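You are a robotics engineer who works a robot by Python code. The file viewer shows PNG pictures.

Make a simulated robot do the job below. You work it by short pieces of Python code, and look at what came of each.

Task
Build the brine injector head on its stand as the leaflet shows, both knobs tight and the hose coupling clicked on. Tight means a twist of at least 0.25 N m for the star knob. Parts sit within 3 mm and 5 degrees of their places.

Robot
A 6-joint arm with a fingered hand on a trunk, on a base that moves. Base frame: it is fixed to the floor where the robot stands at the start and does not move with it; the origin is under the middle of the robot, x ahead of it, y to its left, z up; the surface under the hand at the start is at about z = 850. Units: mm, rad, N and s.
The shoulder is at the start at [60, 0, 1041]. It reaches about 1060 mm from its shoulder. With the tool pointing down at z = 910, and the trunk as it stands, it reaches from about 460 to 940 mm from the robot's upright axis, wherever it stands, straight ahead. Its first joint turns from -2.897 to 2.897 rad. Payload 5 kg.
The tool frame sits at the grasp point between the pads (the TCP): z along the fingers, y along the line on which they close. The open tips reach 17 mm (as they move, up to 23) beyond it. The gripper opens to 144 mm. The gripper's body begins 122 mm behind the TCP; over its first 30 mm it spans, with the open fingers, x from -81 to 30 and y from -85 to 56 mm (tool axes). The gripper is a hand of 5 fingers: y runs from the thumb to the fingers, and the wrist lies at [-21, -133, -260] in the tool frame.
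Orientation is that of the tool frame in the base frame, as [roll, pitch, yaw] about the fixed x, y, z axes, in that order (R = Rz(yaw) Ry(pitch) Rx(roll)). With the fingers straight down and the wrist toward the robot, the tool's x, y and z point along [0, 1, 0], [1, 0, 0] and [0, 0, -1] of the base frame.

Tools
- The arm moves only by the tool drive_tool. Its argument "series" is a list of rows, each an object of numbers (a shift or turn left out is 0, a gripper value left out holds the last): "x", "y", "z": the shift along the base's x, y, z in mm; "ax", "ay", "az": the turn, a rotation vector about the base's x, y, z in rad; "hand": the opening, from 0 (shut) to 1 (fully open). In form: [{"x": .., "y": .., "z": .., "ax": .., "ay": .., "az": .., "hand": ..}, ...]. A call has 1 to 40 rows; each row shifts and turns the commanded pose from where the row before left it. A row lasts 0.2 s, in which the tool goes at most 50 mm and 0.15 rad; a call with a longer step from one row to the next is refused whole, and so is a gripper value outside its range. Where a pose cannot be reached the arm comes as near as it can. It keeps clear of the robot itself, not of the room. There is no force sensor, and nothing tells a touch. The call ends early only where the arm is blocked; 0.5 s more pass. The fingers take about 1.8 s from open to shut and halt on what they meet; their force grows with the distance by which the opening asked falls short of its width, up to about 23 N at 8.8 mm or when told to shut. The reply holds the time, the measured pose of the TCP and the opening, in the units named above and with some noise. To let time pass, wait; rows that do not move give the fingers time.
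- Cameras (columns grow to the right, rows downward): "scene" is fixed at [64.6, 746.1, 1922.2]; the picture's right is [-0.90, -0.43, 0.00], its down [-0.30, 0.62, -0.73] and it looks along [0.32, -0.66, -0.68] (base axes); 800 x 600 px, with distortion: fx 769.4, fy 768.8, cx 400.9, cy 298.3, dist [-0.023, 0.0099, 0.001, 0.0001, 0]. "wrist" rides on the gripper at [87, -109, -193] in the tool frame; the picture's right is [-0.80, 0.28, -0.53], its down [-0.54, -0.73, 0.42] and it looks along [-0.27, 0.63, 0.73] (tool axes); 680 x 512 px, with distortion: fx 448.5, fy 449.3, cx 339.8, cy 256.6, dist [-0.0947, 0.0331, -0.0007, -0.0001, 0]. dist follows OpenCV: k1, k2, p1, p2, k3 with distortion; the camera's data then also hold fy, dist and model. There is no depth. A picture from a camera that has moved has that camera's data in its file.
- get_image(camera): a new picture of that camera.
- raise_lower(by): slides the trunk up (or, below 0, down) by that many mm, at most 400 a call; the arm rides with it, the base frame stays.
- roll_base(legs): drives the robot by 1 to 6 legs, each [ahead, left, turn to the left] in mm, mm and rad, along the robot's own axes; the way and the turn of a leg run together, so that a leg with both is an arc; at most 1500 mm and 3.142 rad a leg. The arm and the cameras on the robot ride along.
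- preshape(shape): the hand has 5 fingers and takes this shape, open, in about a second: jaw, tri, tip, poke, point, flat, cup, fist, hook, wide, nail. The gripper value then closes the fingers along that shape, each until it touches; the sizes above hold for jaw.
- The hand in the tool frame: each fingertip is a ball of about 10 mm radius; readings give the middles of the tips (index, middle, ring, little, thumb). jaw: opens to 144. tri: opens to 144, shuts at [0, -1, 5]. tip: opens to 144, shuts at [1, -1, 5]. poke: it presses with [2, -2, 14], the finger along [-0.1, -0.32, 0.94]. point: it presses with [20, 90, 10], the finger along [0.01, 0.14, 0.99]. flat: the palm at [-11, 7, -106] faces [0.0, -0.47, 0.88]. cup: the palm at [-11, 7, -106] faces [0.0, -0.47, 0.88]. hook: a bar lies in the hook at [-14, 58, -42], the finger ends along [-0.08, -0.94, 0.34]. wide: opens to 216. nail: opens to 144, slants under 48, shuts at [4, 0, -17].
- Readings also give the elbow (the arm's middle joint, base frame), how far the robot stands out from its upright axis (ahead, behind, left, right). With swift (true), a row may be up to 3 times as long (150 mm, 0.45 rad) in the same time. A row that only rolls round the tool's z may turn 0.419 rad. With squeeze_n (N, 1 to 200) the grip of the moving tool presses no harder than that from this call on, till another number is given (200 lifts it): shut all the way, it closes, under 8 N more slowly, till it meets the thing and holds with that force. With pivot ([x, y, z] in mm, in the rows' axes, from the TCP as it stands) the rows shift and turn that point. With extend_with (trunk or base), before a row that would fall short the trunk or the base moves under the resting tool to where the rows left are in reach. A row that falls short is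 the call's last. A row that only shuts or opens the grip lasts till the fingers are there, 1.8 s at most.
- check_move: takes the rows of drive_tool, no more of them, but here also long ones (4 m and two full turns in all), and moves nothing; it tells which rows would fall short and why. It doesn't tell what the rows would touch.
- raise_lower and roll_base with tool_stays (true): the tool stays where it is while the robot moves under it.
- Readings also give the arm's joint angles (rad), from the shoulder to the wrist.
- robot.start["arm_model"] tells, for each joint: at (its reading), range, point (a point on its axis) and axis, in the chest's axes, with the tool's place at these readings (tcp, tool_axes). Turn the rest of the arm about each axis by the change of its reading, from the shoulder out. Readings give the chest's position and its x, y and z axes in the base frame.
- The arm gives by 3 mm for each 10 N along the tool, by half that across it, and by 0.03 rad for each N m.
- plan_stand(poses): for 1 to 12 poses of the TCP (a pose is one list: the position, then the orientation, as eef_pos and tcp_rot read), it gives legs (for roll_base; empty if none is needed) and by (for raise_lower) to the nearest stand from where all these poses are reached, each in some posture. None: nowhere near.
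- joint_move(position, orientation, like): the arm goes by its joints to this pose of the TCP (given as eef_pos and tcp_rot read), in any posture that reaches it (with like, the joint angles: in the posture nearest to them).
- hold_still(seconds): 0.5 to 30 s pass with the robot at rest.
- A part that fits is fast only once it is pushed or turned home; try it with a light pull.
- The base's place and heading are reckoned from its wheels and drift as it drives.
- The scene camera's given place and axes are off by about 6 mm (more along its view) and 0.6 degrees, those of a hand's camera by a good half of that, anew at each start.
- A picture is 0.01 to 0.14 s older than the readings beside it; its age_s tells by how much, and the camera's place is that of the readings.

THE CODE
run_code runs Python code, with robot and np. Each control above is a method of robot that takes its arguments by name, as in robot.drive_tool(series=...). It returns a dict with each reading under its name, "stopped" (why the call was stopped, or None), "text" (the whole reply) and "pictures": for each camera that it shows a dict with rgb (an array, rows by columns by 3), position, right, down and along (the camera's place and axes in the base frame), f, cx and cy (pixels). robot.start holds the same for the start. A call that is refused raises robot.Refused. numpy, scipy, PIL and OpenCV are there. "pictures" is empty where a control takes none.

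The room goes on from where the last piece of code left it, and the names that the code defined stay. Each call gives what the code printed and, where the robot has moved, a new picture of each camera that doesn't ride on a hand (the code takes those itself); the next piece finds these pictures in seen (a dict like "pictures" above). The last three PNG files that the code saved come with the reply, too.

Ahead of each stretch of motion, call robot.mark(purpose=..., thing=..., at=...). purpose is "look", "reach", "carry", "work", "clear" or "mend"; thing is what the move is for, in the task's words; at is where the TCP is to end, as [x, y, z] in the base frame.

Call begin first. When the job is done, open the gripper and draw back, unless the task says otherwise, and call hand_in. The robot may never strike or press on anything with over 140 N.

Request:
begin()

```text
The code runs in /workdir/runs/start0.
t: 0.0
eef_pos: [534.2, -69.5, 1200.4]
tcp_rot: [3.141, 0.0, 1.571]
width: 143.5
shape: jaw
fingertips: [[9.6, 80.8, 5.0], [-15.9, 82.2, 5.9], [-38.7, 82.8, -0.2], [-61.1, 79.7, -25.6], [-0.2, -82.8, 3.1]]
joint angles: [0.26, -0.264, 0.0, 1.761, -0.147, 1.199, -0.635]
elbow: [8.6, 15.3, 1392.3]
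trunk travel left (down, up): [-450.0, 140.0]
robot x, y, heading: [-0.6, -2.7, -0.0]
stands out: [642.0, 319.0, 319.0, 319.0]
chest position: [-0.5, 1.1, 1041.5]
chest axes: [[1.0, 0.0, -0.0004], [0.0, 1.0, -0.0002], [0.0004, 0.0002, 1.0]]
at 0 s; pictures: scene
```

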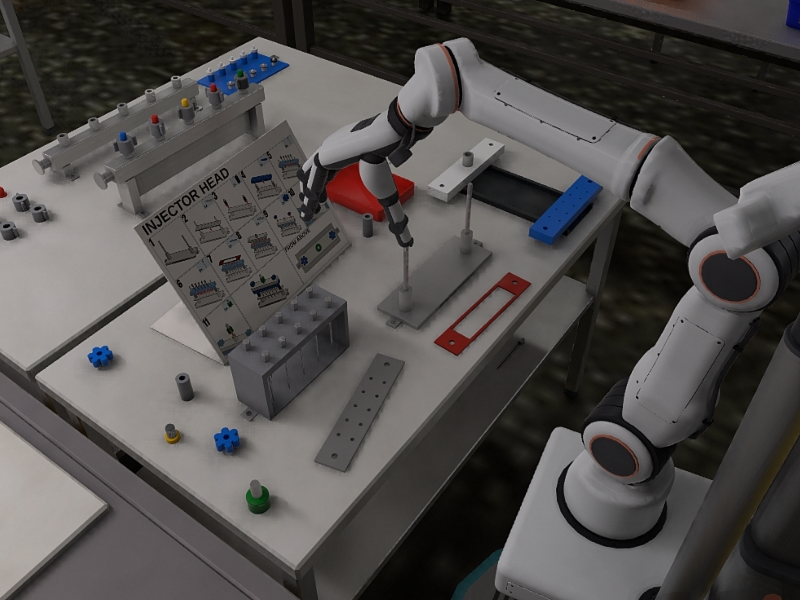

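```python
import numpy as np, cv2
from PIL import Image
print(robot.start.keys())
for k,v in robot.start.items():
    if k not in('pictures','text'): print(k, v)
s=robot.get_image(camera='scene'); w=robot.get_image(camera='wrist')
print(s.keys())
S=s['pictures']['scene']; W=w['pictures']['wrist']
print({k:v for k,v in S.items() if k!='rgb'})
print({k:v for k,v in W.items() if k!='rgb'})
def crop(P,box,sc,name):
    im=Image.fromarray(P['rgb'] if isinstance(P,dict) else P).crop(box)
    im=im.resize((int(im.width*sc),int(im.height*sc)),Image.LANCZOS); im.save(name)
crop(S,(120,110,370,370),4.5,'a.png')
crop(W,(0,0,680,512),1.6,'b.png')
crop(S,(300,120,630,380),4,'c.png')
```

```text
dict_keys(['stopped', 'text', 't', 'eef_pos', 'tcp_rot', 'width', 'shape', 'fingertips', 'joint angles', 'elbow', 'trunk travel left (down, up)', 'robot x, y, heading', 'stands out', 'chest position', 'chest axes', 'pictures', 'arm_model'])
stopped None
t 0.0
eef_pos [534.2, -69.5, 1200.4]
tcp_rot [3.141, 0.0, 1.571]
width 143.5
shape jaw
fingertips [[9.6, 80.8, 5.0], [-15.9, 82.2, 5.9], [-38.7, 82.8, -0.2], [-61.1, 79.7, -25.6], [-0.2, -82.8, 3.1]]
joint angles [0.26, -0.264, 0.0, 1.761, -0.147, 1.199, -0.635]
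elbow [8.6, 15.3, 1392.3]
trunk travel left (down, up) [-450.0, 140.0]
robot x, y, heading [-0.6, -2.7, -0.0]
stands out [642.0, 319.0, 319.0, 319.0]
chest position [-0.5, 1.1, 1041.5]
chest axes [[1.0, 0.0, -0.0004], [0.0, 1.0, -0.0002], [0.0004, 0.0002, 1.0]]
arm_model {'at': [0.26058, -0.26302, 0.0, 1.76104, -0.14696, 1.19991, -0.63547], 'range': [[-2.86234, 2.86234], [-1.46608, 2.05949], [0.0, 0.0], [0.03491, 2.56563], [-2.86234, 2.86234], [-2.86234, 2.86234], [-3.00197, 3.00197]], 'point': [[59.6, -0.2, -171.4], [59.6, -0.2, 0.3], [32.9, 6.8, 102.7], [7.1, 13.6, 352.0], [130.9, -19.4, 400.6], [399.7, -91.1, 421.0], [441.8, -91.0, 365.1]], 'axis': [[0.0004, 0.0002, -1.0], [0.2576, 0.9663, 0.0003], [0.0, 0.0, 0.0], [0.2576, 0.9663, 0.0003], [0.9637, -0.2569, 0.0731], [0.7116, 0.6968, -0.0896], [0.6022, 0.0002, -0.7984]], 'slides': [False, False, False, False, False, False, False], 'tcp': [533.1, -69.7, 160.9], 'tool_axes': [[0.0001, 1.0, 0.0003], [1.0, -0.0001, 0.0005], [0.0005, 0.0003, -1.0]]}
dict_keys(['stopped', 'text', 'taken', 'pictures'])
{'position': array([  64.6,  746.1, 1922.2]), 'right': array([-0.9011, -0.4336,  0.    ]), 'down': array([-0.2963,  0.6159, -0.73  ]), 'along': array([ 0.3165, -0.6578, -0.6835]), 'f': 769.4, 'cx': 400.9, 'cy': 298.3, 'fy': 768.8, 'dist': array([-0.023 ,  0.0099,  0.001 ,  0.0001,  0.    ]), 'model': 'radial', 'age_s': 0.034}
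{'position': array([ 425. ,   18.4, 1393.5]), 'right': array([ 0.2829, -0.7955,  0.5359]), 'down': array([-0.7259, -0.5427, -0.4224]), 'along': array([ 0.6268, -0.2695, -0.7311]), 'f': 448.5, 'cx': 339.8, 'cy': 256.6, 'fy': 449.3, 'dist': array([-0.0947,  0.0331, -0.0007, -0.0001,  0.    ]), 'model': 'radial', 'age_s': 0.051}
at 0 s; pictures: a.png, b.png, c.png
```

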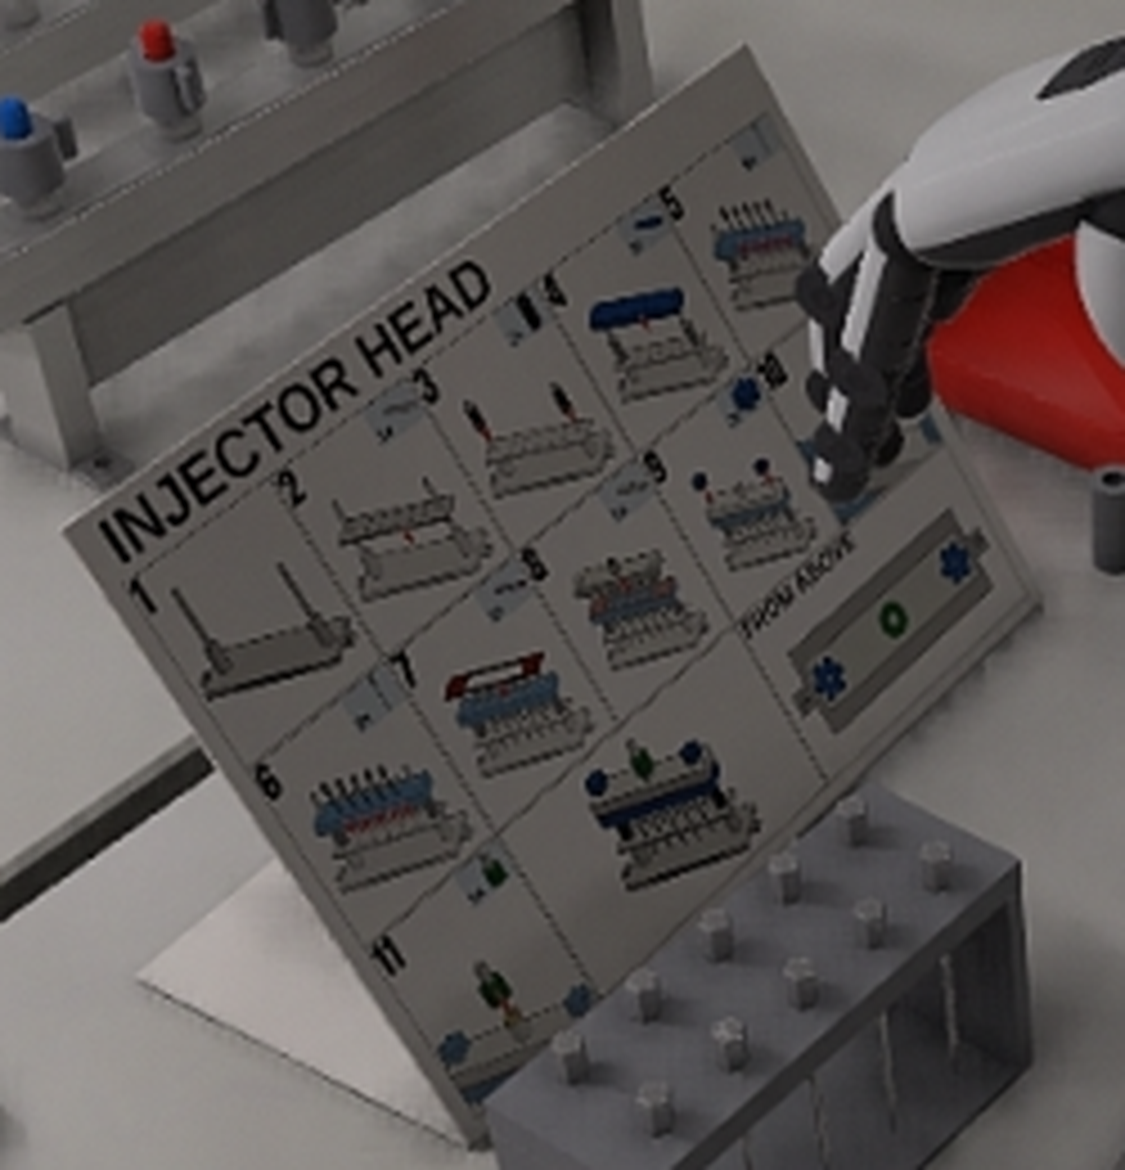

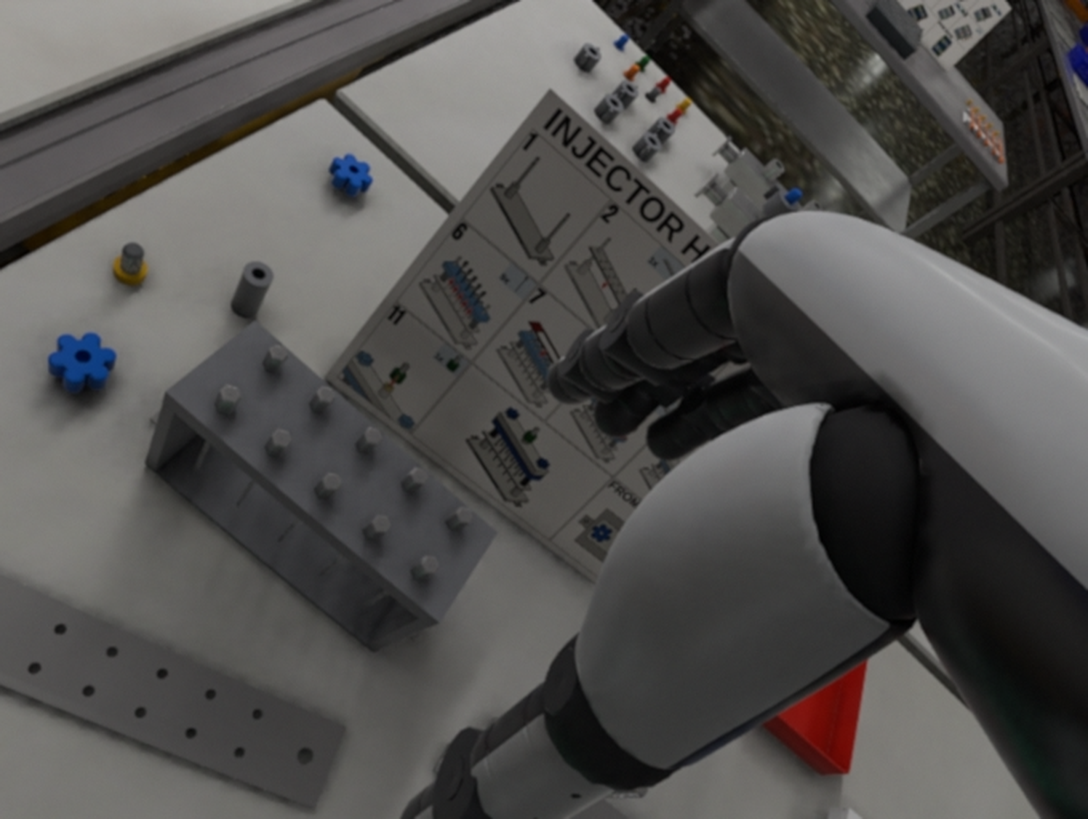

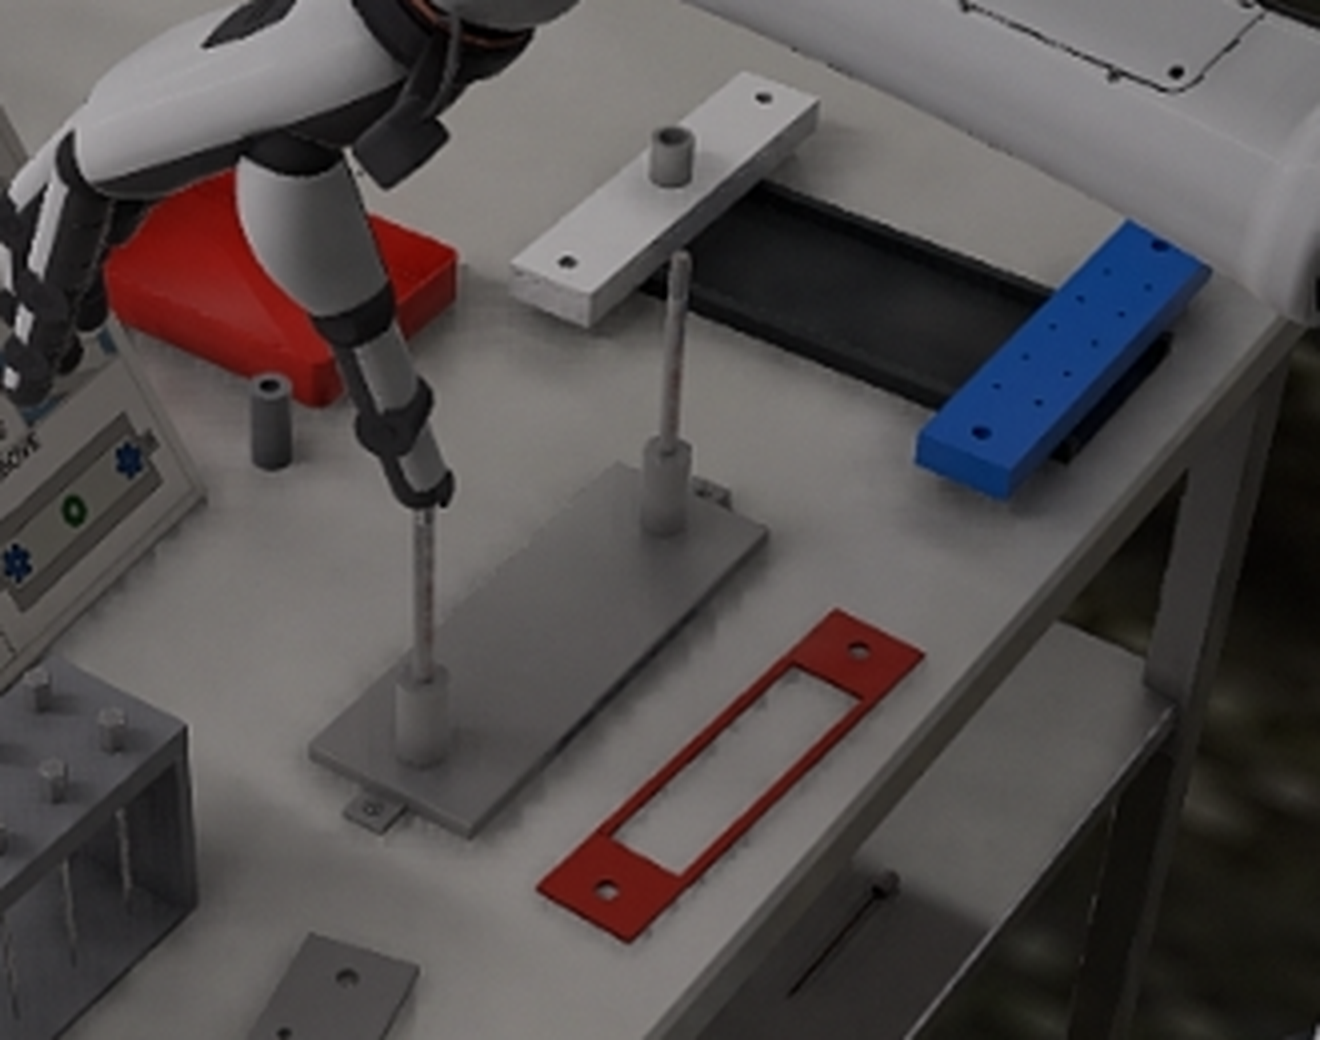

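```python
def avg(cam,n=8):
    L=[];P=None
    for i in range(n):
        P=robot.get_image(camera=cam)['pictures'][cam]; L.append(P['rgb'].astype(float))
    P=dict(P); P['rgb']=np.mean(L,0).round().astype(np.uint8); P['fl']=np.mean(L,0); return P
import time
t0=time.time(); S0=avg('scene',12); W0=avg('wrist',12); print(time.time()-t0)
def K(P): return np.array([[P['f'],0,P['cx']],[0,P['fy'],P['cy']],[0,0,1.]])
def Rc(P): return np.array([P['right'],P['down'],P['along']])
def proj(P,X):
    X=np.atleast_2d(np.array(X,float)); c=(X-P['position'])@Rc(P).T
    return cv2.projectPoints(c,np.zeros(3),np.zeros(3),K(P),np.array(P['dist'],float))[0].reshape(-1,2)
def ray(P,uv):
    n=cv2.undistortPoints(np.array(uv,float).reshape(-1,1,2),K(P),np.array(P['dist'],float)).reshape(-1,2)
    d=np.c_[n,np.ones(len(n))]@Rc(P); return d/np.linalg.norm(d,axis=1)[:,None]
def onz(P,uv,z):
    d=ray(P,uv); t=(z-P['position'][2])/d[:,2]; return P['position']+d*t[:,None]
def tri(obs):
    A=np.zeros((3,3));b=np.zeros(3)
    for P,uv in obs:
        d=ray(P,uv)[0]; M=np.eye(3)-np.outer(d,d); A+=M; b+=M@P['position']
    X=np.linalg.solve(A,b)
    return X,[np.linalg.norm(np.cross(X-P['position'],ray(P,uv)[0])) for P,uv in obs]
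src=np.float32([[134,226],[286,120],[352,244.5],[224.5,365]])
dst=np.float32([[0,0],[1500,0],[1500,1100],[0,1100]])
H=cv2.getPerspectiveTransform(src,dst)
im=cv2.warpPerspective(S0['fl'].astype(np.float32),H,(1500,1100),flags=cv2.INTER_LANCZOS4)
Image.fromarray(np.clip(im*2.0,0,255).astype(np.uint8)).save('a.png')
crop(np.clip(W0['fl']*1.8,0,255).astype(np.uint8),(190,40,460,370),4,'b.png')
crop(np.clip(S0['fl']*1.4,0,255).astype(np.uint8),(60,270,420,540),3.6,'c.png')
```

```text
19.800023317337036
at 0 s; pictures: a.png, b.png, c.png
```

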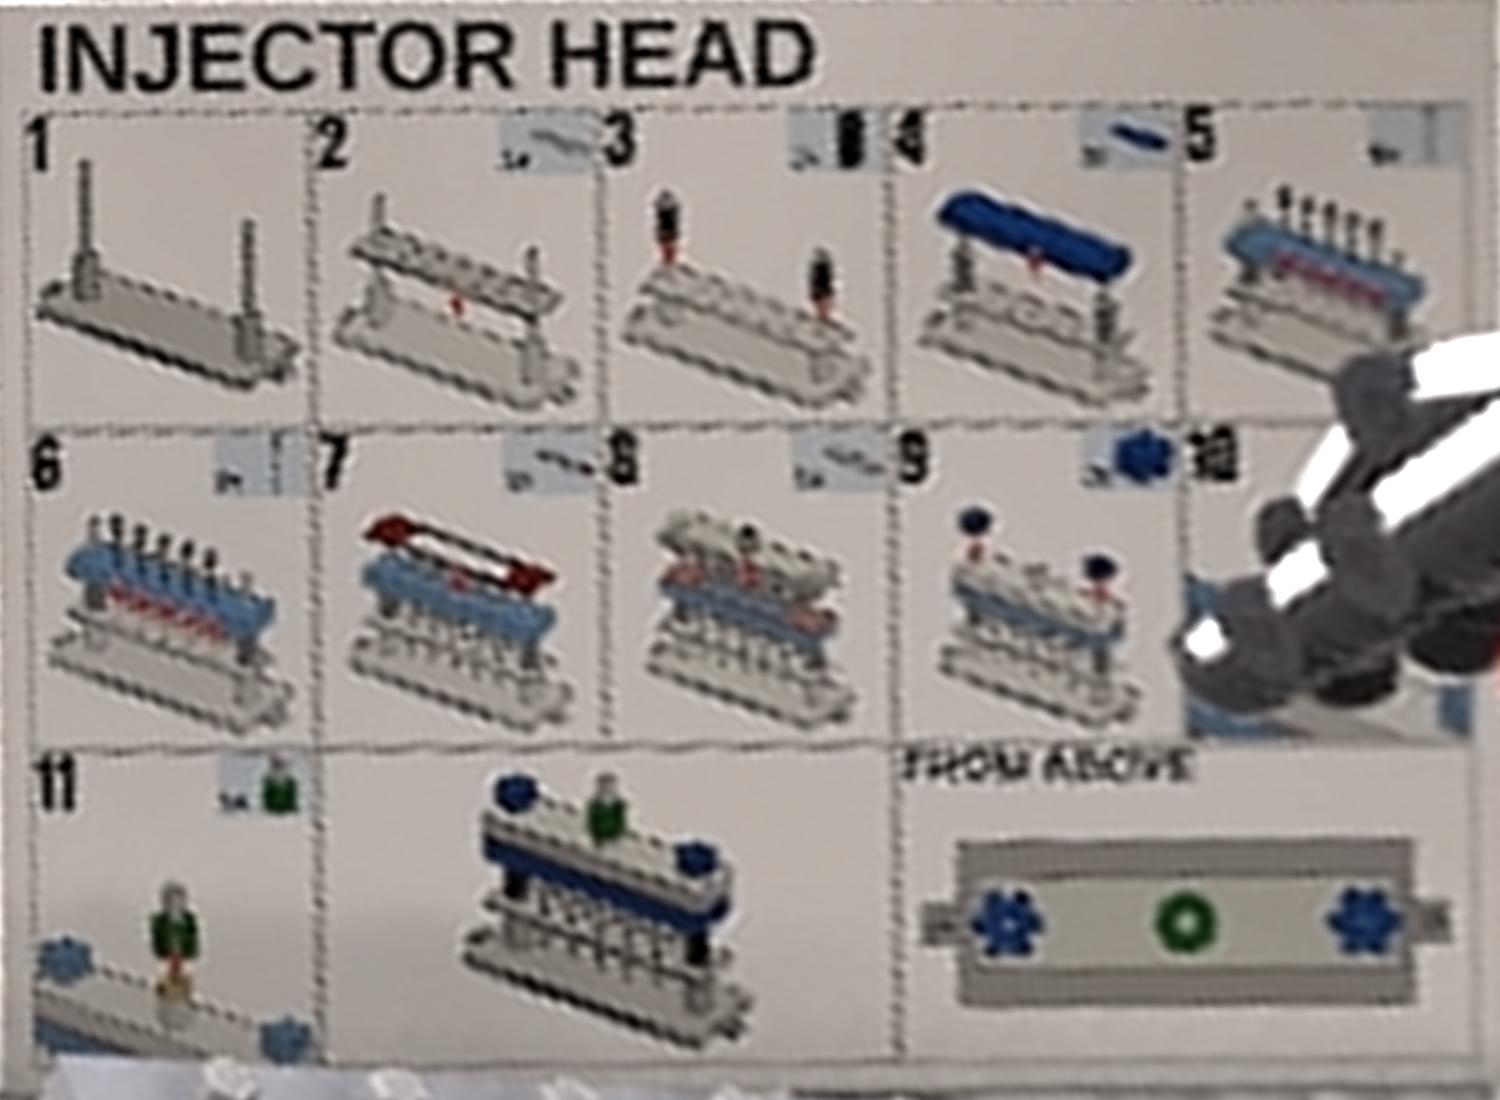

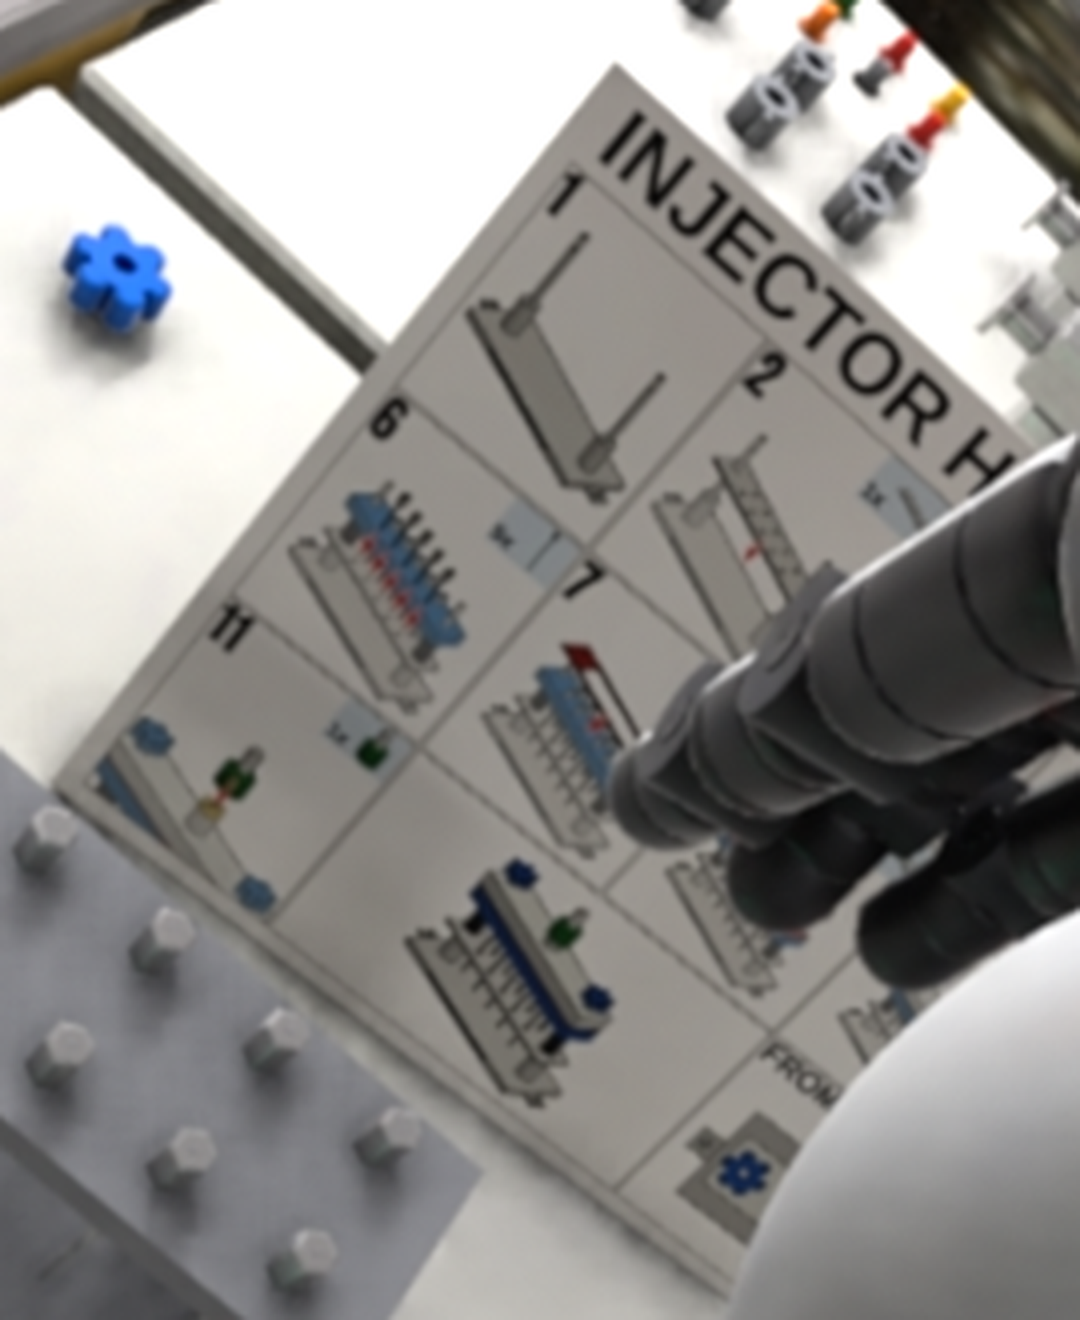

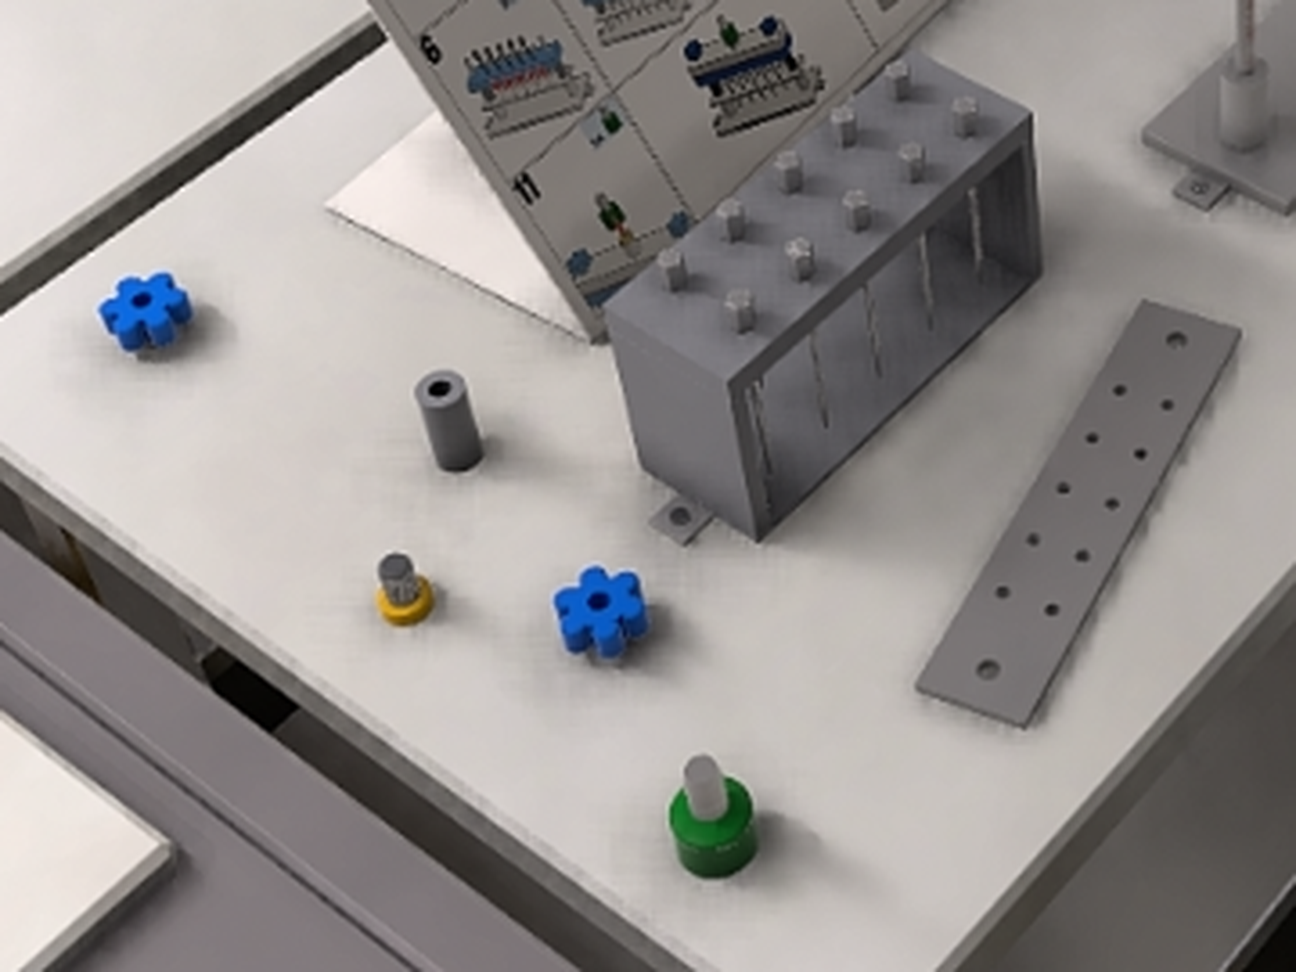

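```python
def ortho(P,z,xr,yr,sc,name=None,gain=1.4,grid=50):
    # picture: up=+x, left=+y
    xs=np.arange(xr[1],xr[0],-1/sc); ys=np.arange(yr[1],yr[0],-1/sc)
    X,Y=np.meshgrid(xs,ys,indexing='ij')
    pts=np.c_[X.ravel(),Y.ravel(),np.full(X.size,z)]
    c=(pts-P['position'])@Rc(P).T; n=c[:,:2]/c[:,2:]; r2=(n**2).sum(1); k1,k2,p1,p2,k3=P['dist']
    f=1+k1*r2+k2*r2**2
    u=(n[:,0]*f+2*p1*n[:,0]*n[:,1]+p2*(r2+2*n[:,0]**2))*P['f']+P['cx']; v=(n[:,1]*f+p1*(r2+2*n[:,1]**2)+2*p2*n[:,0]*n[:,1])*P['fy']+P['cy']
    src=P.get('fl',P['rgb']).astype(np.float32)
    im=cv2.remap(src,u.reshape(X.shape).astype(np.float32),v.reshape(X.shape).astype(np.float32),cv2.INTER_CUBIC)
    im=np.clip(im*gain,0,255).astype(np.uint8).copy()
    if grid:
        for x in np.arange(np.ceil(xr[0]/grid)*grid,xr[1],grid):
            r=int(round((xr[1]-x)*sc)); 
            ov=im.copy(); cv2.line(ov,(0,r),(im.shape[1],r),(0,255,255),1); im=cv2.addWeighted(ov,.35,im,.65,0); cv2.putText(im,'%d'%x,(2,r-2),0,.45,(255,0,255),1)
        for y in np.arange(np.ceil(yr[0]/grid)*grid,yr[1],grid):
            r=int(round((yr[1]-y)*sc)); ov=im.copy(); cv2.line(ov,(r,0),(r,im.shape[0]),(0,255,255),1); im=cv2.addWeighted(ov,.35,im,.65,0); cv2.putText(im,'%d'%y,(r+2,12),0,.45,(255,0,255),1)
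    if name: Image.fromarray(im).save(name)
    return im
ortho(S0,850,(300,950),(-700,550),1.25,'a.png')
ortho(W0,850,(350,950),(-300,550),1.6,'b.png')
crop(np.clip(S0['fl']*1.6,0,255).astype(np.uint8),(420,130,620,260),7,'c.png')
```

```text
at 0 s; pictures: a.png, b.png, c.png
```

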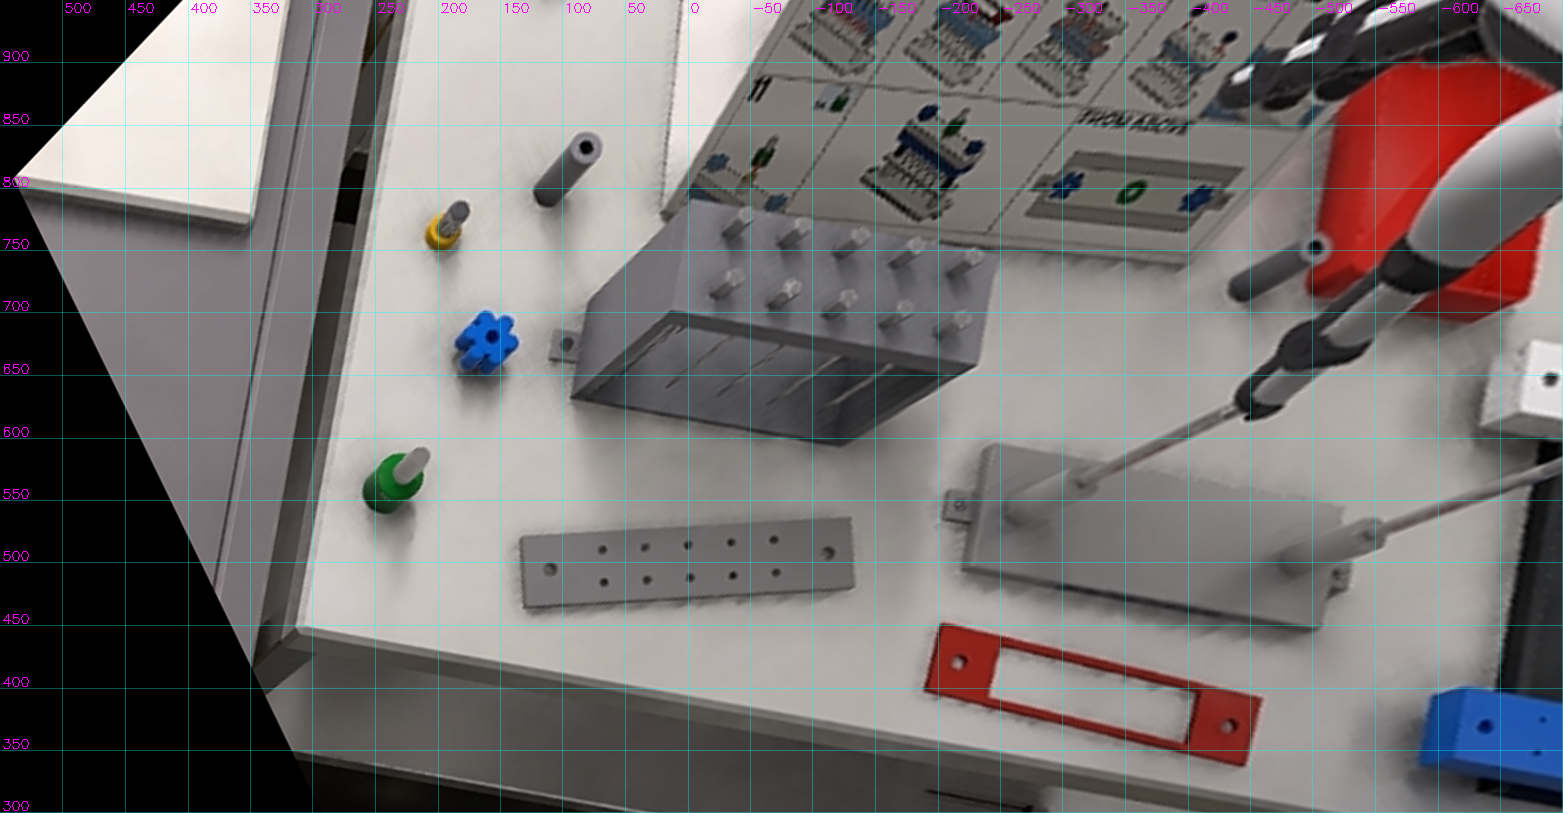

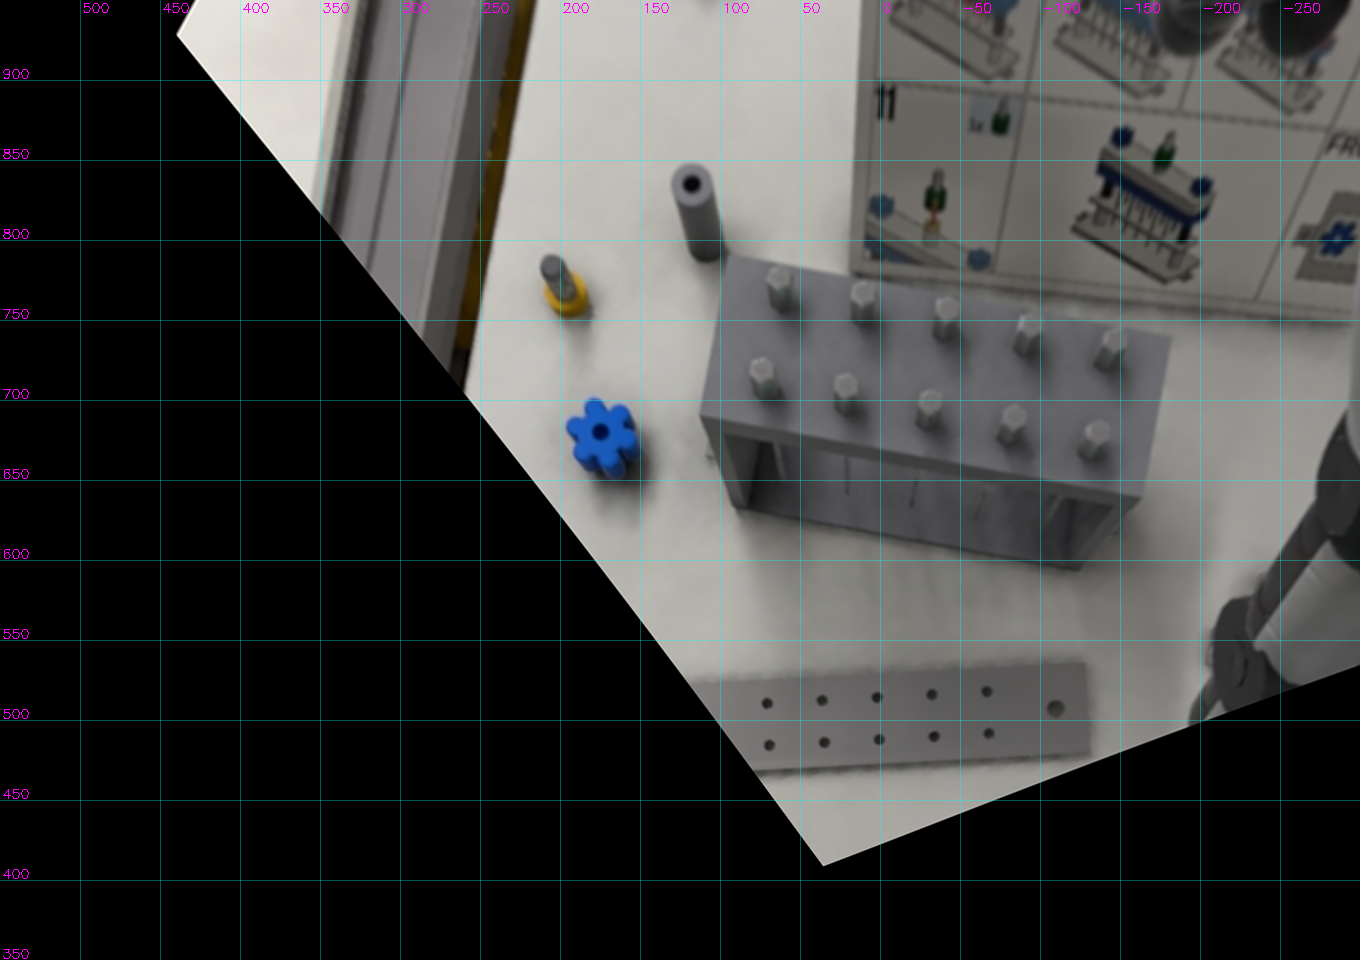

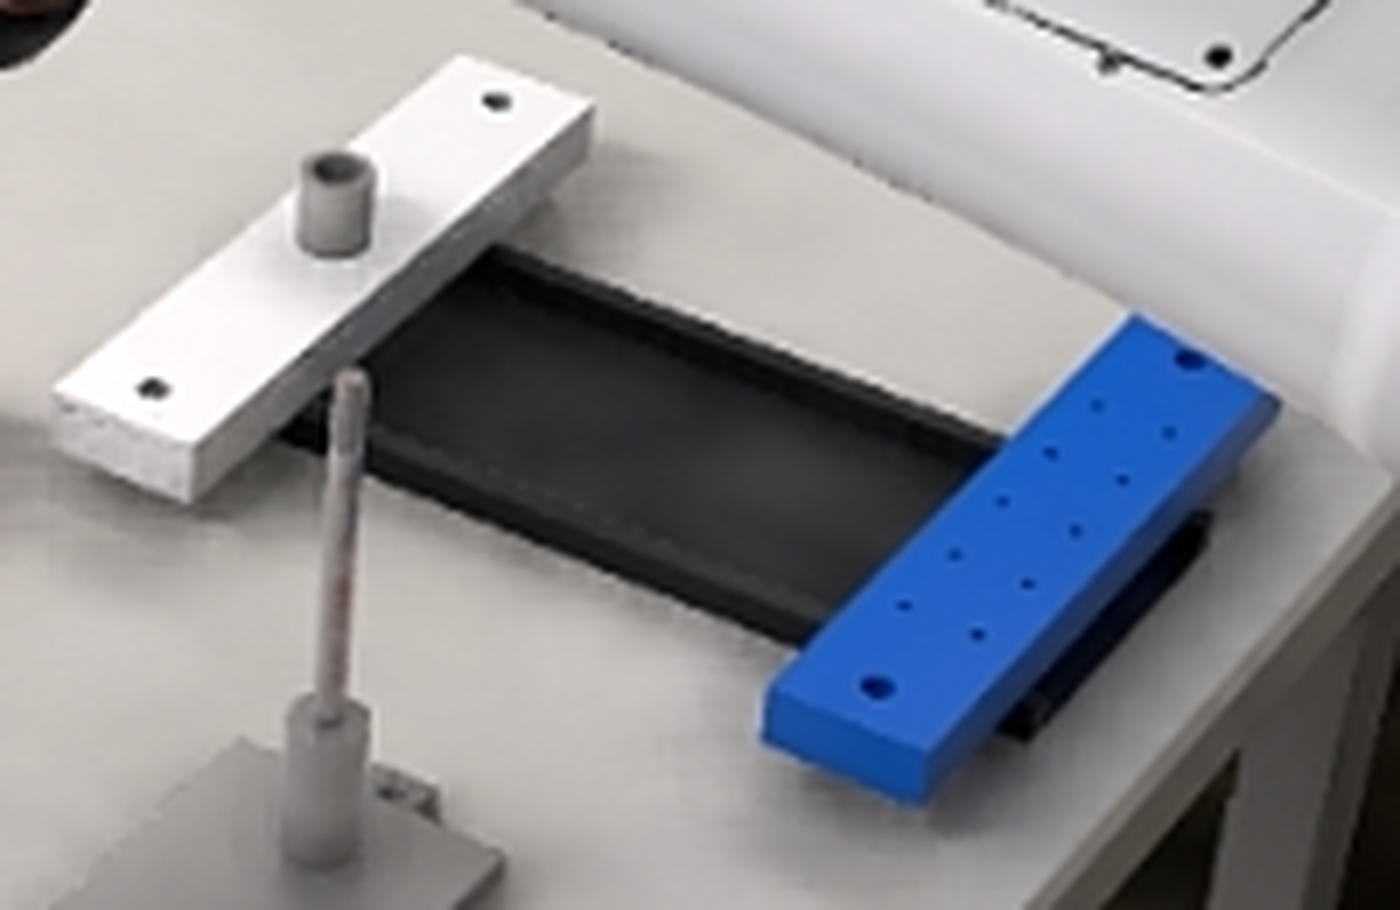

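```python
def zoom(P,box,sc,name=None,gain=1.5,step=10,marks=None,gamma=1.0):
    src=P.get('fl',P['rgb']).astype(np.float32)
    x0,y0,x1,y1=box
    M=np.array([[1/sc,0,x0],[0,1/sc,y0]],np.float32)
    im=cv2.warpAffine(src,M,(int((x1-x0)*sc),int((y1-y0)*sc)),flags=cv2.INTER_CUBIC|cv2.WARP_INVERSE_MAP)
    im=(np.clip(im*gain/255,0,1)**gamma*255).astype(np.uint8).copy()
    if step:
        for x in np.arange(np.ceil(x0/step)*step,x1,step):
            r=int(round((x-x0)*sc)); cv2.line(im,(r,0),(r,7),(255,0,255),1); cv2.putText(im,'%d'%x,(r-10,19),0,.38,(255,0,255),1)
        for y in np.arange(np.ceil(y0/step)*step,y1,step):
            r=int(round((y-y0)*sc)); cv2.line(im,(0,r),(7,r),(255,0,255),1); cv2.putText(im,'%d'%y,(8,r+4),0,.38,(255,0,255),1)
    if marks is not None:
        for m in np.atleast_2d(marks):
            cv2.circle(im,(int(round((m[0]-x0)*sc*16)),int(round((m[1]-y0)*sc*16))),24,(0,255,0),-1,cv2.LINE_AA,4)
    if name: Image.fromarray(im).save(name)
    return im
zoom(S0,(470,310,560,390),8,'a.png',gain=2.2)
zoom(S0,(365,175,540,365),6,'b.png',gain=1.6)
zoom(S0,(300,340,420,480),8,'c.png',gain=1.6)
```

```text
at 0 s; pictures: a.png, b.png, c.png
```

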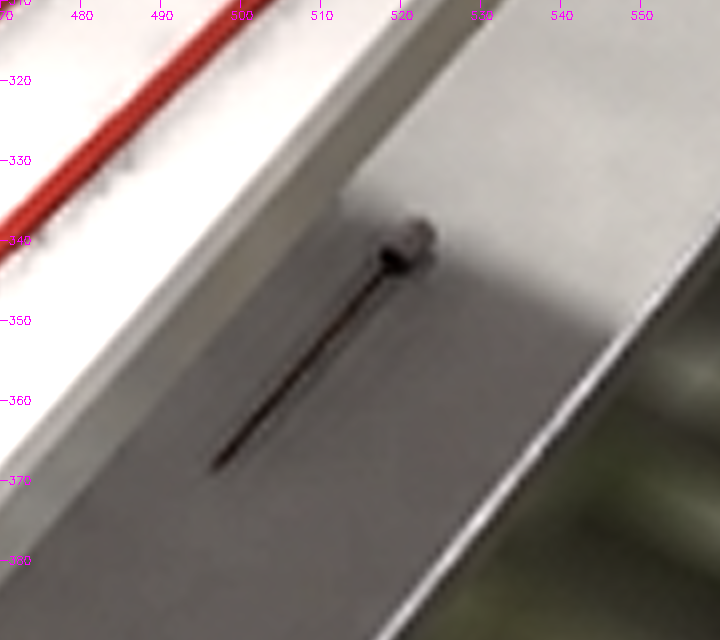

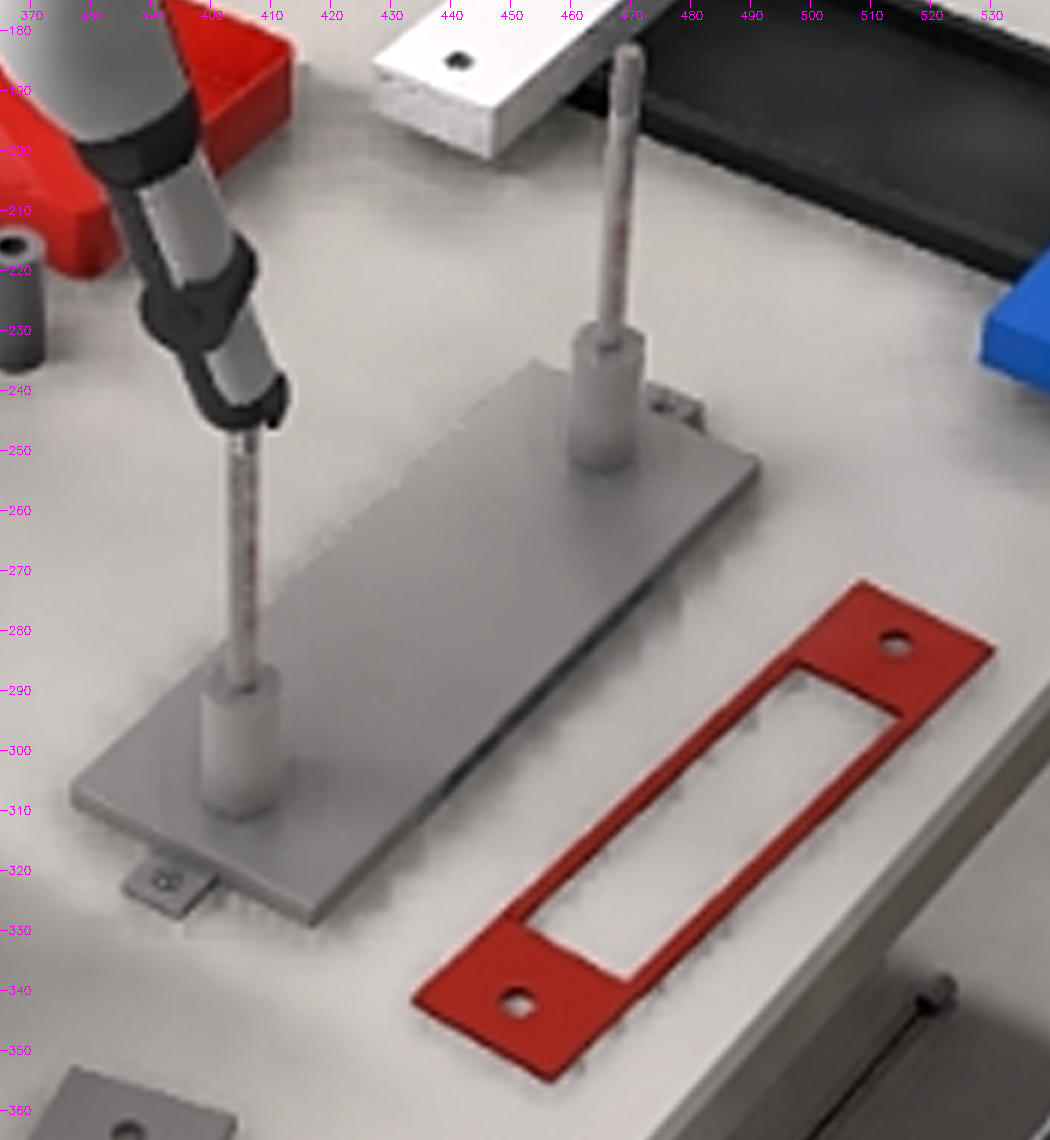

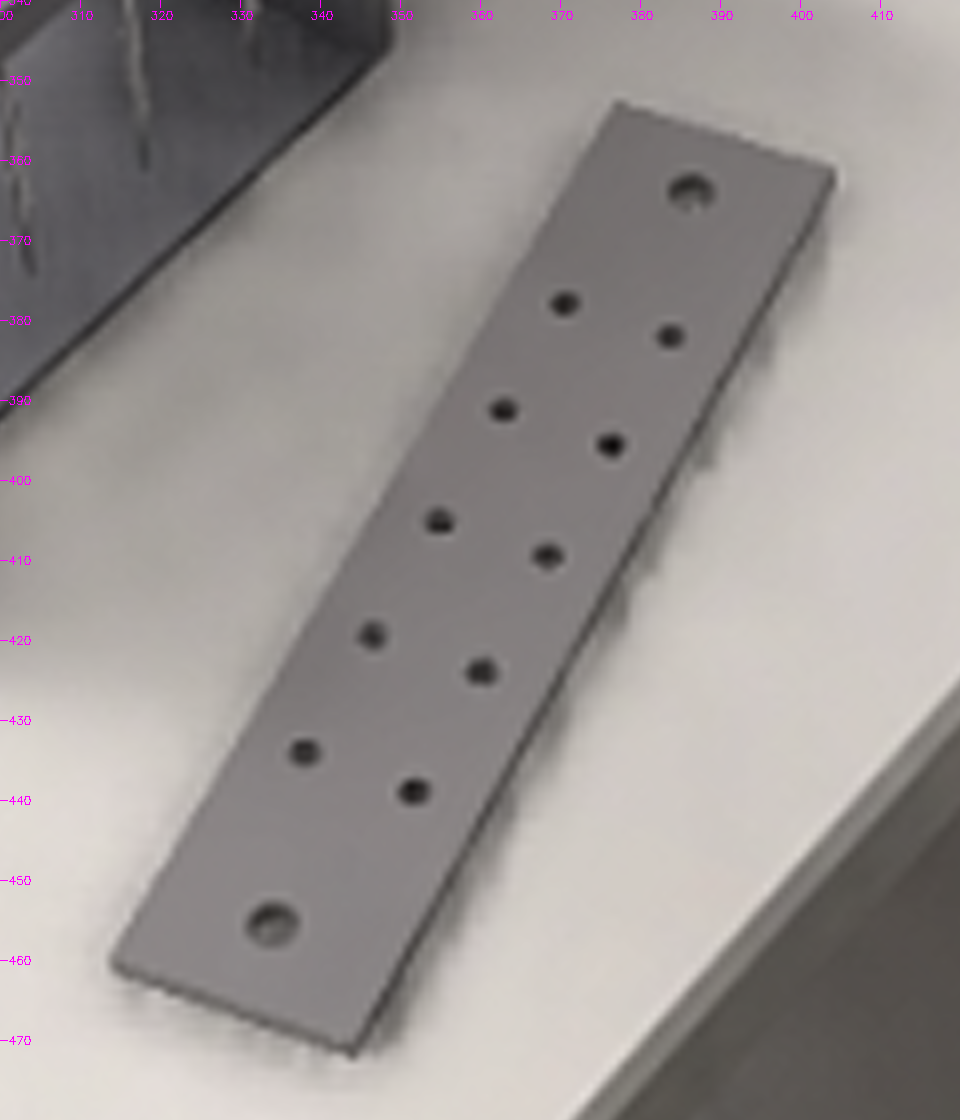

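```python
np.set_printoptions(precision=2,suppress=True,linewidth=160)
def gray(P): return P.get('fl',P['rgb']).astype(float).mean(2)
def blob(P,uv,r=4,dark=True,ch=None):
    g=gray(P) if ch is None else P.get('fl',P['rgb']).astype(float)[...,ch]
    u,v=uv
    for it in range(4):
        yy,xx=np.mgrid[int(v-r-3):int(v+r+4),int(u-r-3):int(u+r+4)]
        ok=(yy>=0)&(xx>=0)&(yy<g.shape[0])&(xx<g.shape[1]); yy=yy[ok];xx=xx[ok]
        d=np.hypot(xx-u,yy-v); val=g[yy,xx]
        bg=np.median(val[(d>r)&(d<r+2)])
        w=(bg-val) if dark else (val-bg)
        w=np.where(d<=r,np.clip(w-0.15*w[d<=r].max(),0,None),0)
        u=(w*xx).sum()/w.sum(); v=(w*yy).sum()/w.sum()
    return np.array([u,v])
sp=[(370.5,377.9),(383.8,382),(362.9,391.3),(376.3,395.6),(354.9,405.1),(368.4,409.4),(346.6,419.4),(360.1,423.9),(338,433.9),(351.7,438.8)]
sp=[blob(S0,p,3) for p in sp]
for p in sp:
    X=onz(S0,p,854)[0]; q=blob(W0,proj(W0,X)[0],6); print(X,onz(W0,q,854)[0],tri([(S0,p),(W0,q)]))
print(onz(S0,[(386.3,363.7),(334,455.5)],854))
print('corners',onz(S0,[(377,352.6),(404.6,361.5),(344,471),(313.7,460)],854))
print('gasket',onz(S0,[(514.2,282),(451.2,341.8),(508.5,271.7),(530.8,283),(456.5,354.6),(433.5,341.3)],853))
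print('stand',onz(S0,[(376.6,307),(416.6,327),(492,251.5),(454,235)],858))
for z in (900,905,910): print(z,onz(S0,[(405.2,288.5),(466.6,231.8)],z))
print('base',onz(S0,[(404.7,307),(465.2,249.6)],858))
for z in (1010,1020,1030): print(z,onz(S0,[(469.6,183.5)],z))
zoom(W0,(60,190,330,420),5,'a.png',gain=1.8)
zoom(S0,(220,275,360,430),8,'b.png',gain=1.8)
```

```text
[516.76 -65.67 854.  ] [517.39 -65.78 854.  ] (array([517.22, -65.96, 853.51]), [np.float64(0.26852050092024277), np.float64(0.26852050092008134)])
[490.63 -67.4  854.  ] [491.47 -67.02 854.  ] (array([491.05, -67.21, 854.02]), [np.float64(0.4629848394066708), np.float64(0.4629848394067103)])
[514.67 -31.62 854.  ] [515.51 -31.73 854.  ] (array([515.25, -31.91, 853.46]), [np.float64(0.36654543506296), np.float64(0.3665454350629008)])
[488.25 -33.03 854.  ] [489.57 -33.09 854.  ] (array([489.12, -33.4 , 853.2 ]), [np.float64(0.5910588663225167), np.float64(0.5910588663225498)])
[512.48   2.93 854.  ] [513.69   2.29 854.  ] (array([513.49,   2.09, 852.64]), [np.float64(0.44593986812911995), np.float64(0.4459398681293007)])
[486.53   0.91 854.  ] [487.6    1.01 854.  ] (array([487.17,   0.8 , 853.62]), [np.float64(0.5123249537277987), np.float64(0.5123249537276373)])
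[510.75  37.06 854.  ] [511.92  36.38 854.  ] (array([511.73,  36.28, 852.68]), [np.float64(0.4285690375363151), np.float64(0.42856903753635933)])
[484.75  35.44 854.  ] [485.79  34.97 854.  ] (array([485.54,  34.86, 852.94]), [np.float64(0.3908237455078726), np.float64(0.3908237455077565)])
[508.82  70.77 854.  ] [510.    70.44 854.  ] (array([509.66,  70.35, 853.17]), [np.float64(0.49087982790810714), np.float64(0.49087982790799867)])
[482.91  69.72 854.  ] [484.06  69.12 854.  ] (array([483.79,  69.07, 852.8 ]), [np.float64(0.42705440770038344), np.float64(0.42705440770043523)])
[[ 506.43 -109.47  854.  ]
 [ 493.37  112.4   854.  ]]
corners [[ 534.81 -127.05  854.  ]
 [ 478.1  -129.23  854.  ]
 [ 463.61  131.99  854.  ]
 [ 519.33  134.9   854.  ]]
gasket [[ 368.76 -429.96  853.  ]
 [ 419.86 -214.68  853.  ]
 [ 390.59 -455.63  853.  ]
 [ 336.6  -442.01  853.  ]
 [ 397.83 -188.29  853.  ]
 [ 450.98 -201.17  853.  ]]
stand [[ 590.13 -234.07  858.  ]
 [ 494.4  -217.64  858.  ]
 [ 443.97 -497.39  858.  ]
 [ 540.39 -514.62  858.  ]]
900 [[ 542.56 -266.82  900.  ]
 [ 501.56 -486.76  900.  ]]
905 [[ 540.22 -261.87  905.  ]
 [ 499.42 -480.73  905.  ]]
910 [[ 537.89 -256.91  910.  ]
 [ 497.28 -474.7   910.  ]]
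base [[ 539.5  -258.43  858.  ]
 [ 498.72 -478.18  858.  ]]
1010 [[ 509.71 -506.39 1010.  ]]
1020 [[ 504.83 -492.66 1020.  ]]
1030 [[ 499.95 -478.93 1030.  ]]
at 0 s; pictures: a.png, b.png
```

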